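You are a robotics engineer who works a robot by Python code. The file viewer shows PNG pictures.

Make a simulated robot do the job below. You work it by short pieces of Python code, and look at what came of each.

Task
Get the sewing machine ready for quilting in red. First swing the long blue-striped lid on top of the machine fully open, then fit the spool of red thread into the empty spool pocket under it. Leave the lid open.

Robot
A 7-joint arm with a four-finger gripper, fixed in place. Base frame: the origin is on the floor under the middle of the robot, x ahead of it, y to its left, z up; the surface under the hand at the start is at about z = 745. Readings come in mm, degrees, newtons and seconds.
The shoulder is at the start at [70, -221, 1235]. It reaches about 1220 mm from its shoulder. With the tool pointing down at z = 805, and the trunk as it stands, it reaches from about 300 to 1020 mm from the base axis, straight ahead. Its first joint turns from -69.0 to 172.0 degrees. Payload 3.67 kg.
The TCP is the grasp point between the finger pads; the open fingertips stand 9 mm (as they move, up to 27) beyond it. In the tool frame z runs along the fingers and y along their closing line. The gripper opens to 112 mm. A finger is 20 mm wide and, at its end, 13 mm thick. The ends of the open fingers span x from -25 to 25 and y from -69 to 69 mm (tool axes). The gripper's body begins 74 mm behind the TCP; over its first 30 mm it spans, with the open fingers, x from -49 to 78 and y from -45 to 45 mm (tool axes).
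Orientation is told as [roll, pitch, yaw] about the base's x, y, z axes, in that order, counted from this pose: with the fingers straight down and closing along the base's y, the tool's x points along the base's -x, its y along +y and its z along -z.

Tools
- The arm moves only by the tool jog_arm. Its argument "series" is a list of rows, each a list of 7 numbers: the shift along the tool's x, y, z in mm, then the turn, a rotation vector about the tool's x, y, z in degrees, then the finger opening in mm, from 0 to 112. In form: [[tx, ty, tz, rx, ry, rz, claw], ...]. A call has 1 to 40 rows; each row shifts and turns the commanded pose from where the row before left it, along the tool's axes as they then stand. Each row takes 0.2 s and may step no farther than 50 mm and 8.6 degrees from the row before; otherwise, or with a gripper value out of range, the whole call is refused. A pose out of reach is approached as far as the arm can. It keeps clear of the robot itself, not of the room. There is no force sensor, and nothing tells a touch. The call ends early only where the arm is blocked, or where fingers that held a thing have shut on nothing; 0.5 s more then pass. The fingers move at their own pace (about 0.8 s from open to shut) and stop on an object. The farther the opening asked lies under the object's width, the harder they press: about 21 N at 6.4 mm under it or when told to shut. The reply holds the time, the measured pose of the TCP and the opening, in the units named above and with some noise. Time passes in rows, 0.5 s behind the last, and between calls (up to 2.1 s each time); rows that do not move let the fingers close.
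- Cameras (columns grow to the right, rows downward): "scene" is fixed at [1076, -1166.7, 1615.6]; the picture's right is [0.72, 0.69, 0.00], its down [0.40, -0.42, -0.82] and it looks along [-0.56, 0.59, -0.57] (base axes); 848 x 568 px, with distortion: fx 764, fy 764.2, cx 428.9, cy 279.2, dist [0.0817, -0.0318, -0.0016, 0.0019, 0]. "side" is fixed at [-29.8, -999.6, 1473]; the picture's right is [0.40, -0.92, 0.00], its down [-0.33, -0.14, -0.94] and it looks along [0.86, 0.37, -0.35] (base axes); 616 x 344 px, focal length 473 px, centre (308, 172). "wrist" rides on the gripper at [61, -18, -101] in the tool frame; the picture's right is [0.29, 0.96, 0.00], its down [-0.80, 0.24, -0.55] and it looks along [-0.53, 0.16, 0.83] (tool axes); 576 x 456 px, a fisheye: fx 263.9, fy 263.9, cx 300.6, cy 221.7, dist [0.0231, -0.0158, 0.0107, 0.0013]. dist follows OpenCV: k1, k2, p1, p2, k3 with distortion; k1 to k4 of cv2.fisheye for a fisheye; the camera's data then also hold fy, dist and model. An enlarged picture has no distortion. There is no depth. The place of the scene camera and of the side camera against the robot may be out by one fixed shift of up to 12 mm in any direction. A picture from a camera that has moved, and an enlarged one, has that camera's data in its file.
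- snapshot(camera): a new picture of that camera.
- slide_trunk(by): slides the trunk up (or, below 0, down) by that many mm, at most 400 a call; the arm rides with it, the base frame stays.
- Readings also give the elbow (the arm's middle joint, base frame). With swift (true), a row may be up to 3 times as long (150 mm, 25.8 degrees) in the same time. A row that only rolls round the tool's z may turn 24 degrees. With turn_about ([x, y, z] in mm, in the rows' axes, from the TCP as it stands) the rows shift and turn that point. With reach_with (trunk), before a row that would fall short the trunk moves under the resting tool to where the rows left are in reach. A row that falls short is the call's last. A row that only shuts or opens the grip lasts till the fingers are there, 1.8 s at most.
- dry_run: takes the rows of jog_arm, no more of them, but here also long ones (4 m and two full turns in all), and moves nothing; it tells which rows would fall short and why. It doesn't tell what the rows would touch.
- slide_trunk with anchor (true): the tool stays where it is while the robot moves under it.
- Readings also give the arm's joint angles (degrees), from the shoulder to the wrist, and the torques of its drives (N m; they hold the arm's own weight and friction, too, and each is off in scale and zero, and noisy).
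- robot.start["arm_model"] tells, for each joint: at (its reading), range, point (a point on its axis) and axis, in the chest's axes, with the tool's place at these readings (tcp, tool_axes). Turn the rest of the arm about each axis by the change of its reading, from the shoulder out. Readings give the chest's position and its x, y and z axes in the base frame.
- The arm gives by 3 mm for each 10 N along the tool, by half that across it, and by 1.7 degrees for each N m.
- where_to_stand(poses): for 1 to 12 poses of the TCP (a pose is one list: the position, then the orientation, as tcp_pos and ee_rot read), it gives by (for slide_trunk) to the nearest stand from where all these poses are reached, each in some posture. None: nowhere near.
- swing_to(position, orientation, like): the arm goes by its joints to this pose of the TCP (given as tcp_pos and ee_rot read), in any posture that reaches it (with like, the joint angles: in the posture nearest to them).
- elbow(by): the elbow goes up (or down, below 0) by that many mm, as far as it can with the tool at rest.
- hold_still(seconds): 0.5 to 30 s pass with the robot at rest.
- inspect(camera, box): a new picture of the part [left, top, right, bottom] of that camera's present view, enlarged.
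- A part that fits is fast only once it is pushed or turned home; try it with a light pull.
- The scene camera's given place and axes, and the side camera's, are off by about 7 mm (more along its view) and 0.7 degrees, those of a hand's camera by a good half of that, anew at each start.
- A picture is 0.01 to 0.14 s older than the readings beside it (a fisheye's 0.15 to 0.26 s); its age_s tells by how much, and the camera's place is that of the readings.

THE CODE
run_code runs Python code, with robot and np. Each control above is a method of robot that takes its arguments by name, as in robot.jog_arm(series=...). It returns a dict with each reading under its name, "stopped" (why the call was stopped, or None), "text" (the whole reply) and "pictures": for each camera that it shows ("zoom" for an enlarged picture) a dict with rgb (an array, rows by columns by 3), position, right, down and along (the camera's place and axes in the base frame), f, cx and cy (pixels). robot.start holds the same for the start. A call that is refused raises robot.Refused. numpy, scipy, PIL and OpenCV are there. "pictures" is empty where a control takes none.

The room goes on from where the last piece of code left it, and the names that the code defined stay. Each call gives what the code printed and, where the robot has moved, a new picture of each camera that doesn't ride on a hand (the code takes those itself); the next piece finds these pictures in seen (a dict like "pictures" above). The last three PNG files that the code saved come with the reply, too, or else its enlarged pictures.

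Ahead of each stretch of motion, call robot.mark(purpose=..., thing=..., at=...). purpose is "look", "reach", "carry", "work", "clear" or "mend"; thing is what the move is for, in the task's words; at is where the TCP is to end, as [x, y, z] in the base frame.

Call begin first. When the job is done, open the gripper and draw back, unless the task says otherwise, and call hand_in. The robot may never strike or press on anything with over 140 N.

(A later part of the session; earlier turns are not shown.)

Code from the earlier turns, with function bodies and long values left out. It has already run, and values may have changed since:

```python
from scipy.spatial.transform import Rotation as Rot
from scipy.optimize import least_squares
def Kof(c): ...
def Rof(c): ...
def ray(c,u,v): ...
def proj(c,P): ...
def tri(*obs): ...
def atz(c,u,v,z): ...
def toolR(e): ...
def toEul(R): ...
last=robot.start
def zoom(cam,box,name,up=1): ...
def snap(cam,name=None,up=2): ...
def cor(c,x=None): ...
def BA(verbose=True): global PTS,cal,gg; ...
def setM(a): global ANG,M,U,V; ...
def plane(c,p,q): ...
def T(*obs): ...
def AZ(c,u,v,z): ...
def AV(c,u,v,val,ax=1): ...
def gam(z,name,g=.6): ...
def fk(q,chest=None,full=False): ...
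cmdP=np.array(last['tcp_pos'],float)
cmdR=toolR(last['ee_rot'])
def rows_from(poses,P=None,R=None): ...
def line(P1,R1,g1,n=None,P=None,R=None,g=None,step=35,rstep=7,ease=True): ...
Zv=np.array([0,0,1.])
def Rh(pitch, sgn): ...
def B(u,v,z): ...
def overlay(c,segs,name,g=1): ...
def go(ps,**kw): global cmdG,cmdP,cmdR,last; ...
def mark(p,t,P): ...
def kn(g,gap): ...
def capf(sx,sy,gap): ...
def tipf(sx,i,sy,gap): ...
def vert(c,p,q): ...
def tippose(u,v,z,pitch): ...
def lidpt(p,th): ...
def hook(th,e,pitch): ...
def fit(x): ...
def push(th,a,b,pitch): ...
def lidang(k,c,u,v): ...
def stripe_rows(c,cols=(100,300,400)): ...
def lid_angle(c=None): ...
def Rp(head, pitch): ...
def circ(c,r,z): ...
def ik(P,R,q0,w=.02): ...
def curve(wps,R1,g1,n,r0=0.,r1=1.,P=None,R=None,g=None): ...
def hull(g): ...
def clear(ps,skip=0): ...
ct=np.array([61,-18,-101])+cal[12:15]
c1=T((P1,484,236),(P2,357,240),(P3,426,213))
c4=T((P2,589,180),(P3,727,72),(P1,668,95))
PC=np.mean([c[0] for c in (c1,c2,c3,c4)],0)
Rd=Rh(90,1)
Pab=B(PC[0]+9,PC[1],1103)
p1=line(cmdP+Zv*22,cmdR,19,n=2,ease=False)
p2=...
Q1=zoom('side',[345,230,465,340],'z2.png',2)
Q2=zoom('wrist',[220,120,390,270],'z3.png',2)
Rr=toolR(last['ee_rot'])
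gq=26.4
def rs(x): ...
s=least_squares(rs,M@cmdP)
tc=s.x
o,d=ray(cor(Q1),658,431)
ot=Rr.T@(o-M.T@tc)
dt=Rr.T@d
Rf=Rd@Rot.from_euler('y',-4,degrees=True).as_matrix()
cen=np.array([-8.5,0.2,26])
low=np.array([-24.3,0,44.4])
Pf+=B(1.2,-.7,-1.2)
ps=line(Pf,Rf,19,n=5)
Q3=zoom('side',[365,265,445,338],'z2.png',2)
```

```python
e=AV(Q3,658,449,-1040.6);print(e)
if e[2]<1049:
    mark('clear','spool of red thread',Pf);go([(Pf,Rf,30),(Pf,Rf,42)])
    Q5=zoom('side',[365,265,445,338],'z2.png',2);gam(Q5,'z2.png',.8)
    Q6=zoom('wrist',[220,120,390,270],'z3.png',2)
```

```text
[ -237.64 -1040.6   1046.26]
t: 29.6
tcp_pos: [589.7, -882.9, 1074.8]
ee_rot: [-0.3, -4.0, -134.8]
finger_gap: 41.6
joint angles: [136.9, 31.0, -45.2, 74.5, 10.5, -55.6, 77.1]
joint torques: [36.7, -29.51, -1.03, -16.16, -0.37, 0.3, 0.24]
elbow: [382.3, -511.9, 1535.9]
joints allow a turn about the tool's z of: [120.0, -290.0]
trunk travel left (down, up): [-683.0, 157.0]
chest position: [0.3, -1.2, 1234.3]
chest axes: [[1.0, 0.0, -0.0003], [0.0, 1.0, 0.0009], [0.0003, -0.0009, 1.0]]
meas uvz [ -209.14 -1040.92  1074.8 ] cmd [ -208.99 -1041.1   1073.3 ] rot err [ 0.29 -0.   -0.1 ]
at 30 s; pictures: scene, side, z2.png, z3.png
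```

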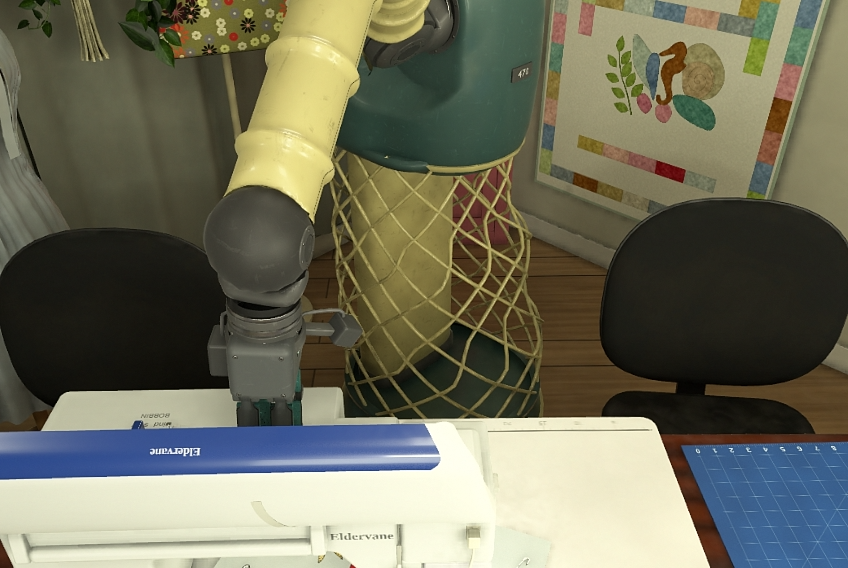

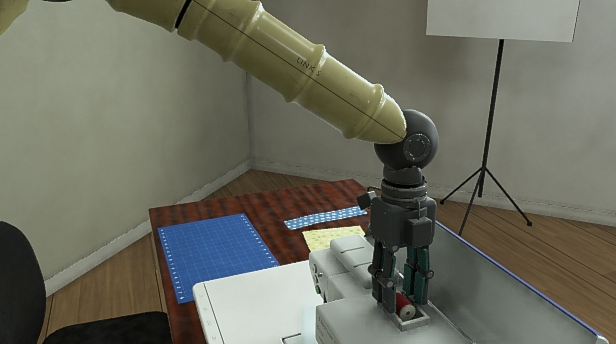

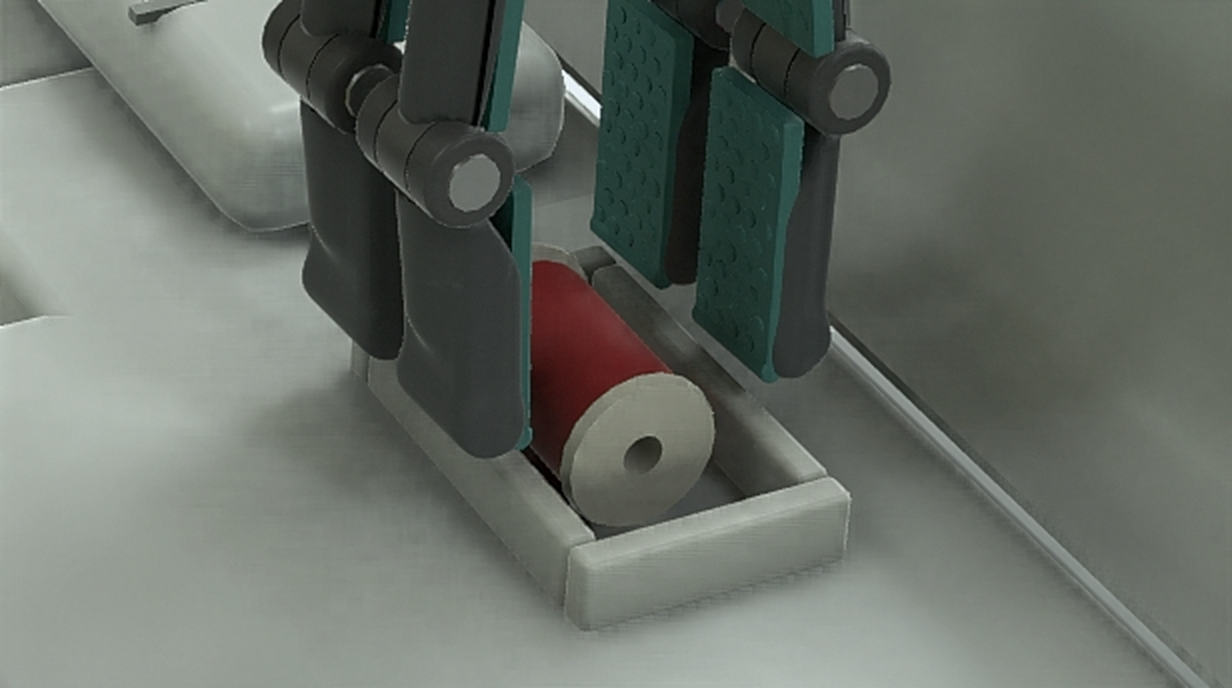

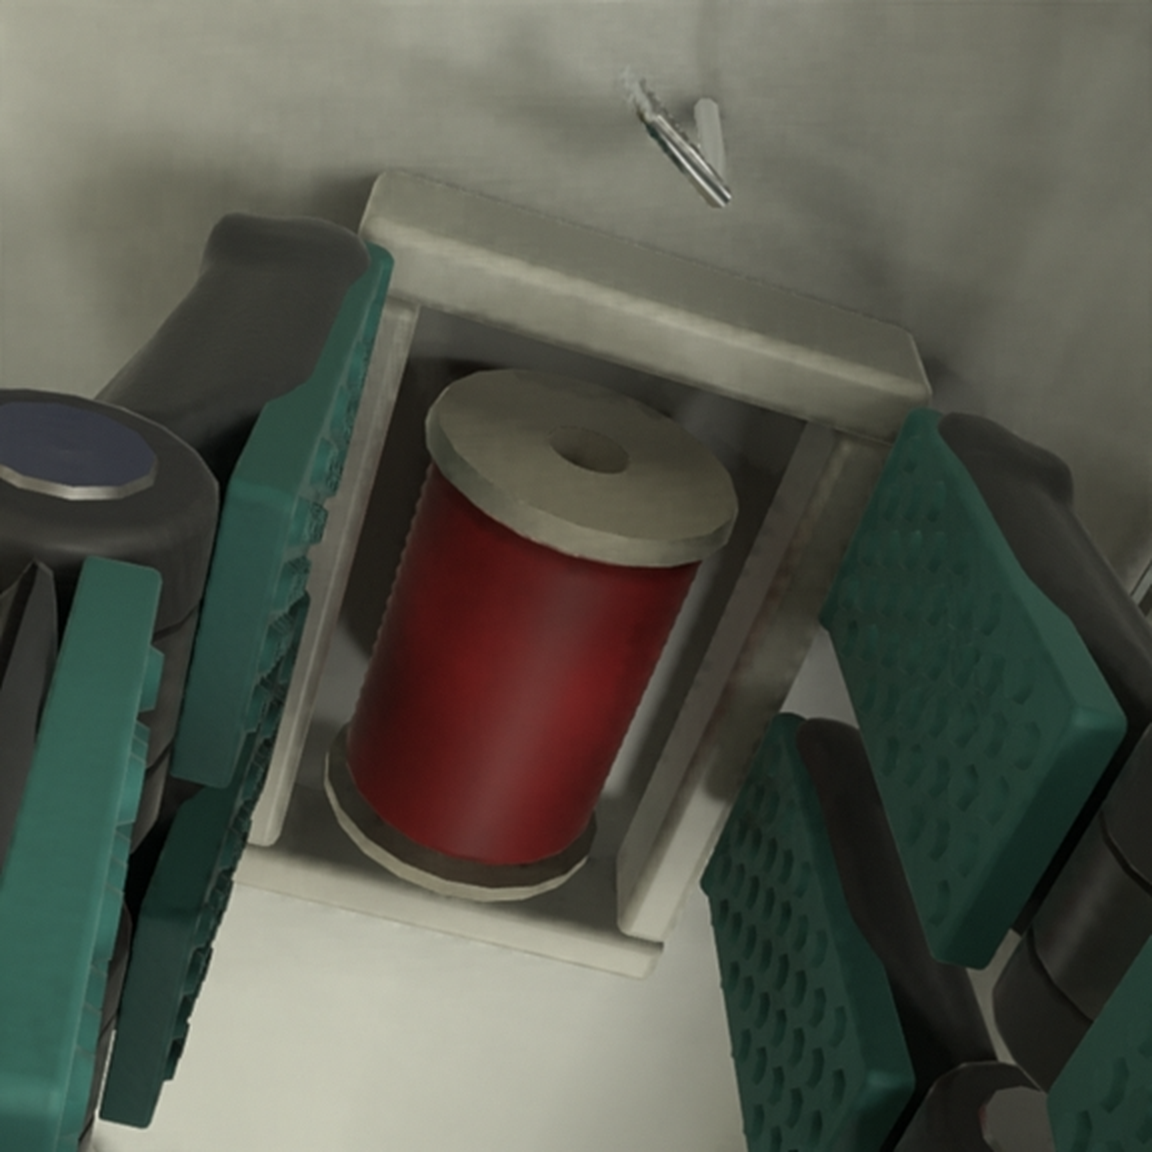

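```python
p1=line(cmdP+Zv*30,cmdR,42,n=2,ease=False)
Pe=B(-190,-840,1215)
p2=curve([B(-207,-1020,1150),B(-200,-945,1195),Pe],Rh(80,1),112,9,.15,1,P=p1[-1][0],R=p1[-1][1],g=42)
clear(p1+p2);d=robot.dry_run(series=rows_from(p1+p2))['text'];print(d)
if d.startswith('every'):
    mark('clear','spool of red thread',Pe);go(p1+p2)
    print('lid',lid_angle())
    Q7=zoom('side',[365,265,445,338],'z2.png',2)
    W6=snap('wrist','w1.png')
    uv=proj(cor(W6),B(-385,-925,1000))[0]/2;print(uv)
    Q8=zoom('wrist',[int(uv[0]-50),int(uv[1]-50),int(uv[0]+50),int(uv[1]+50)],'z3.png',1.5)
```

```text
{'body': (27.6, 0), 'hump': (25.9, 0), 'box': (38.7, 0), 'lid': (18.9, 0), 'ext': (218.1, 0), 'wire': (16.6, 0)} max step 34.00046119607569 1.6779809588738301
every row is in reach
t: 32.9
tcp_pos: [458.9, -727.4, 1216.6]
ee_rot: [9.9, 0.0, -135.1]
finger_gap: 111.9
joint angles: [161.9, 10.8, -55.7, 110.4, 16.4, -41.7, 68.5]
joint torques: [23.39, -23.22, 0.87, -15.97, -0.25, 0.44, 0.24]
elbow: [245.5, -349.4, 1711.3]
joints allow a turn about the tool's z of: [140.0, -250.0]
trunk travel left (down, up): [-683.0, 157.0]
chest position: [0.2, -0.7, 1234.8]
chest axes: [[1.0, 0.0, -0.0003], [0.0, 1.0, 0.0005], [0.0003, -0.0005, 1.0]]
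meas uvz [-191.32 -838.51 1216.6 ] cmd [-190. -840. 1215.] rot err [ 0.1  -0.03  0.2 ]
lid 100.79818072428445
[295.96 246.43]
at 33 s; pictures: scene, side, z2.png, w1.png, z3.png
```

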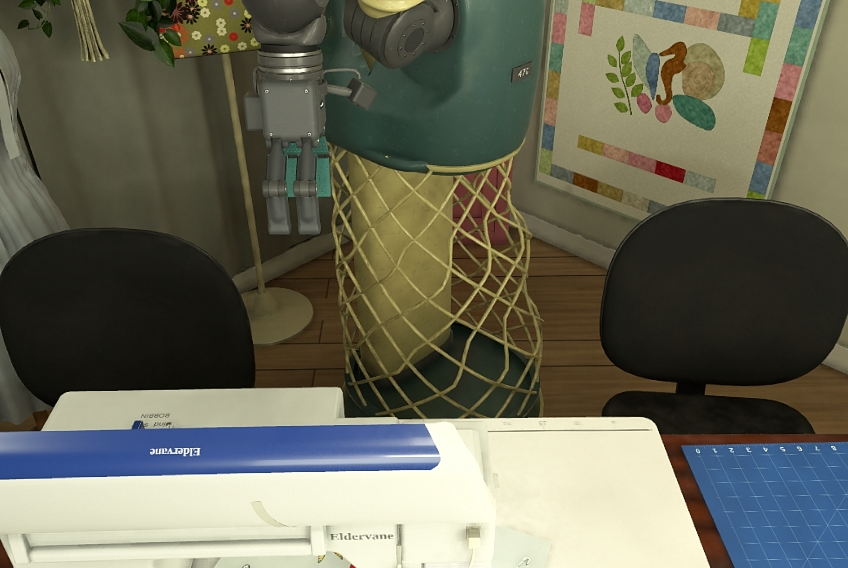

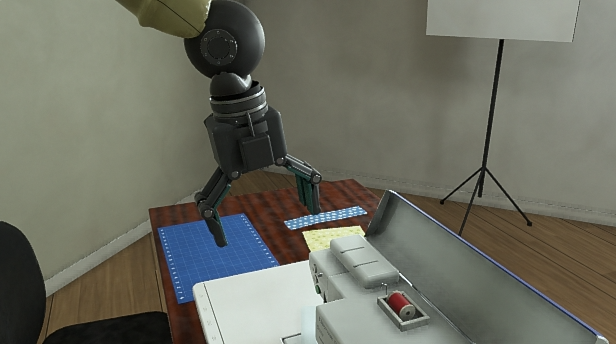

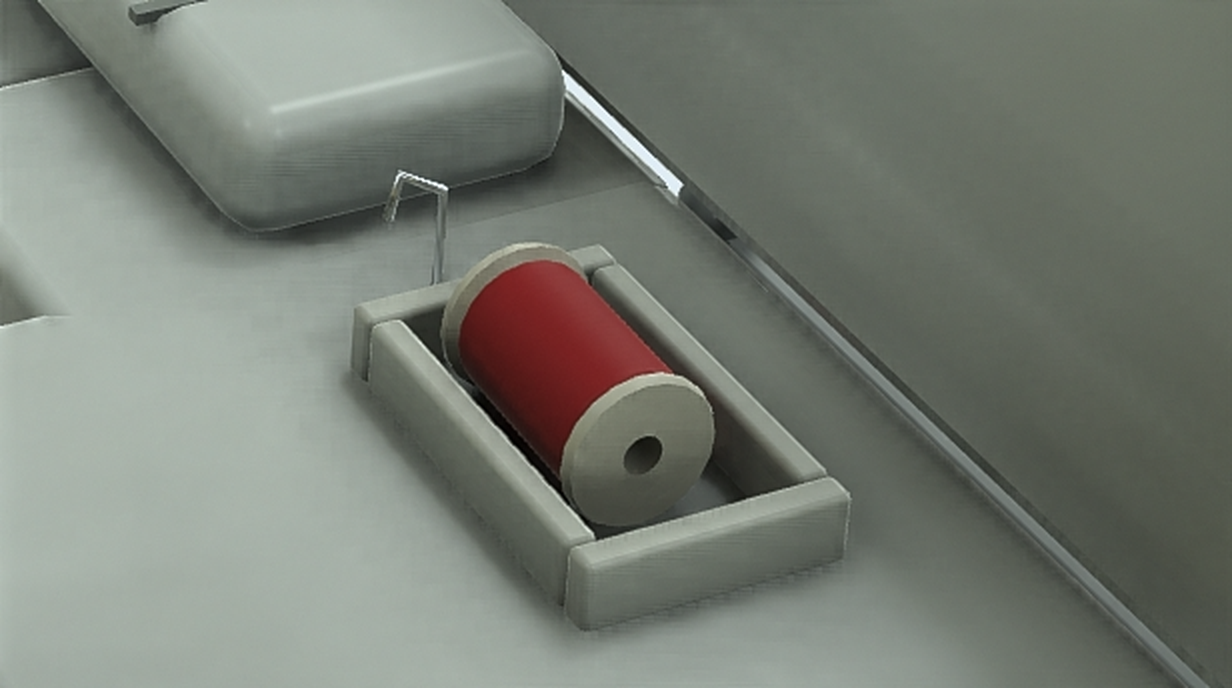

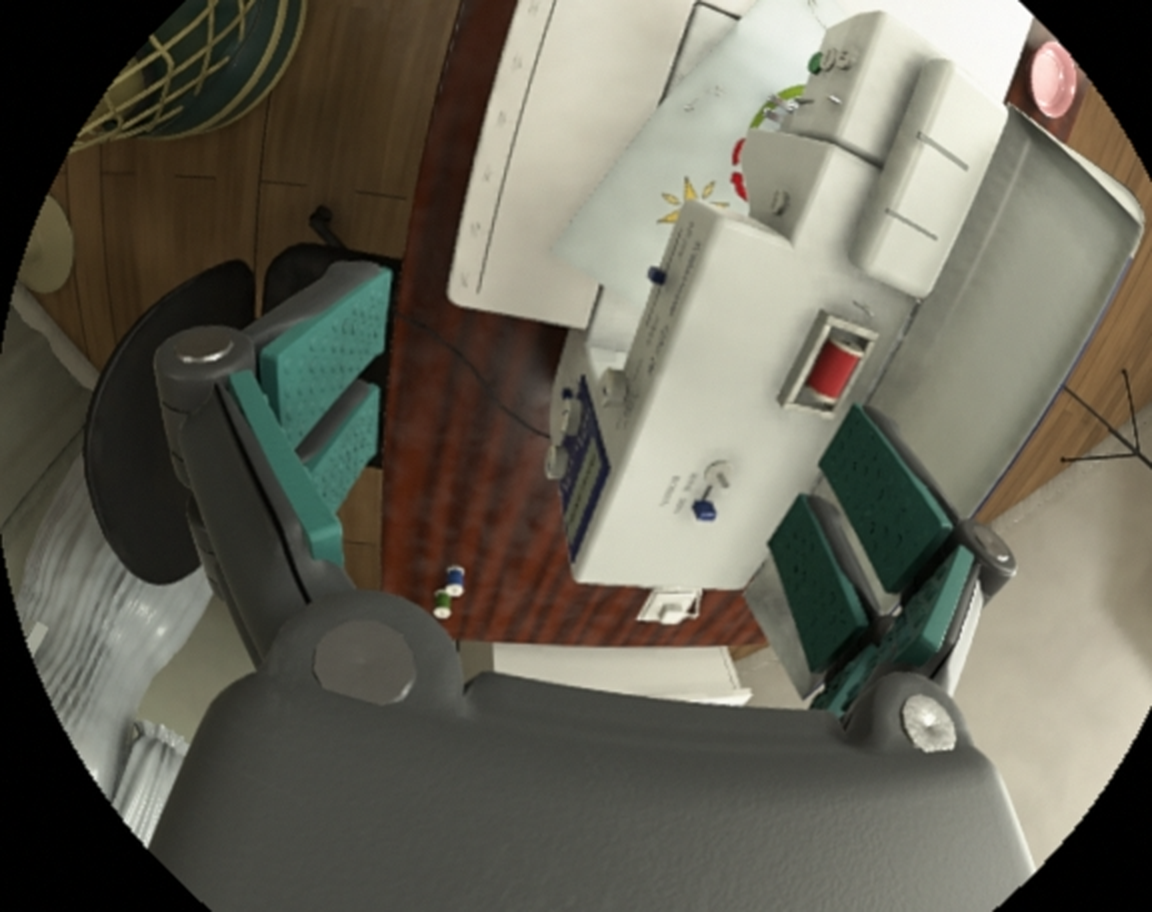

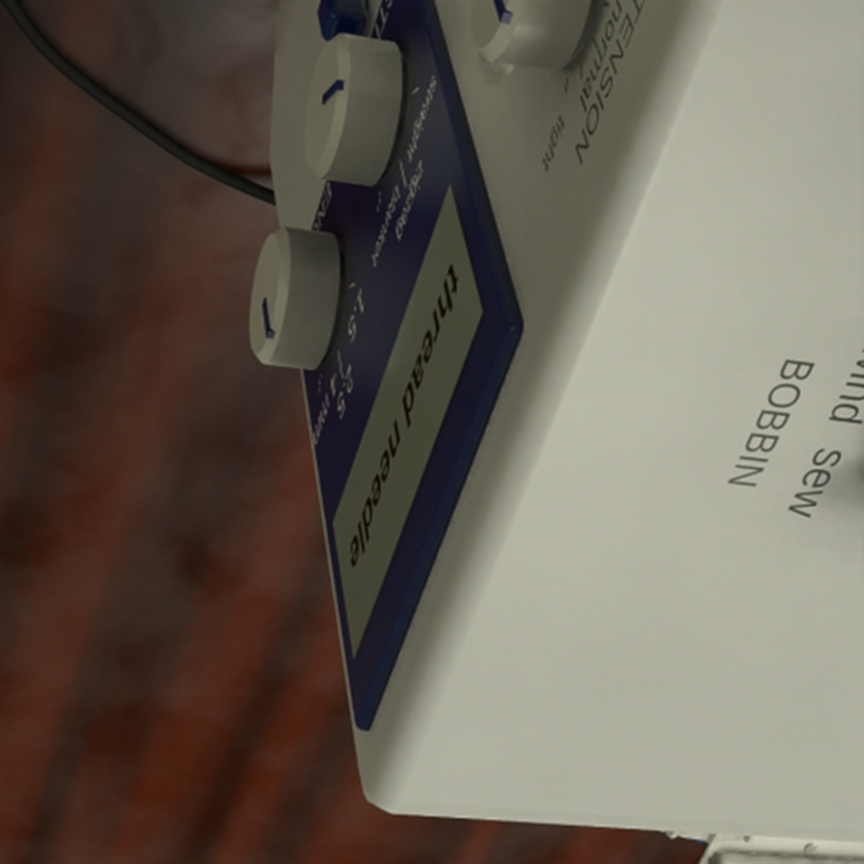

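Request:
hand_in()

```text
Handed in.
```

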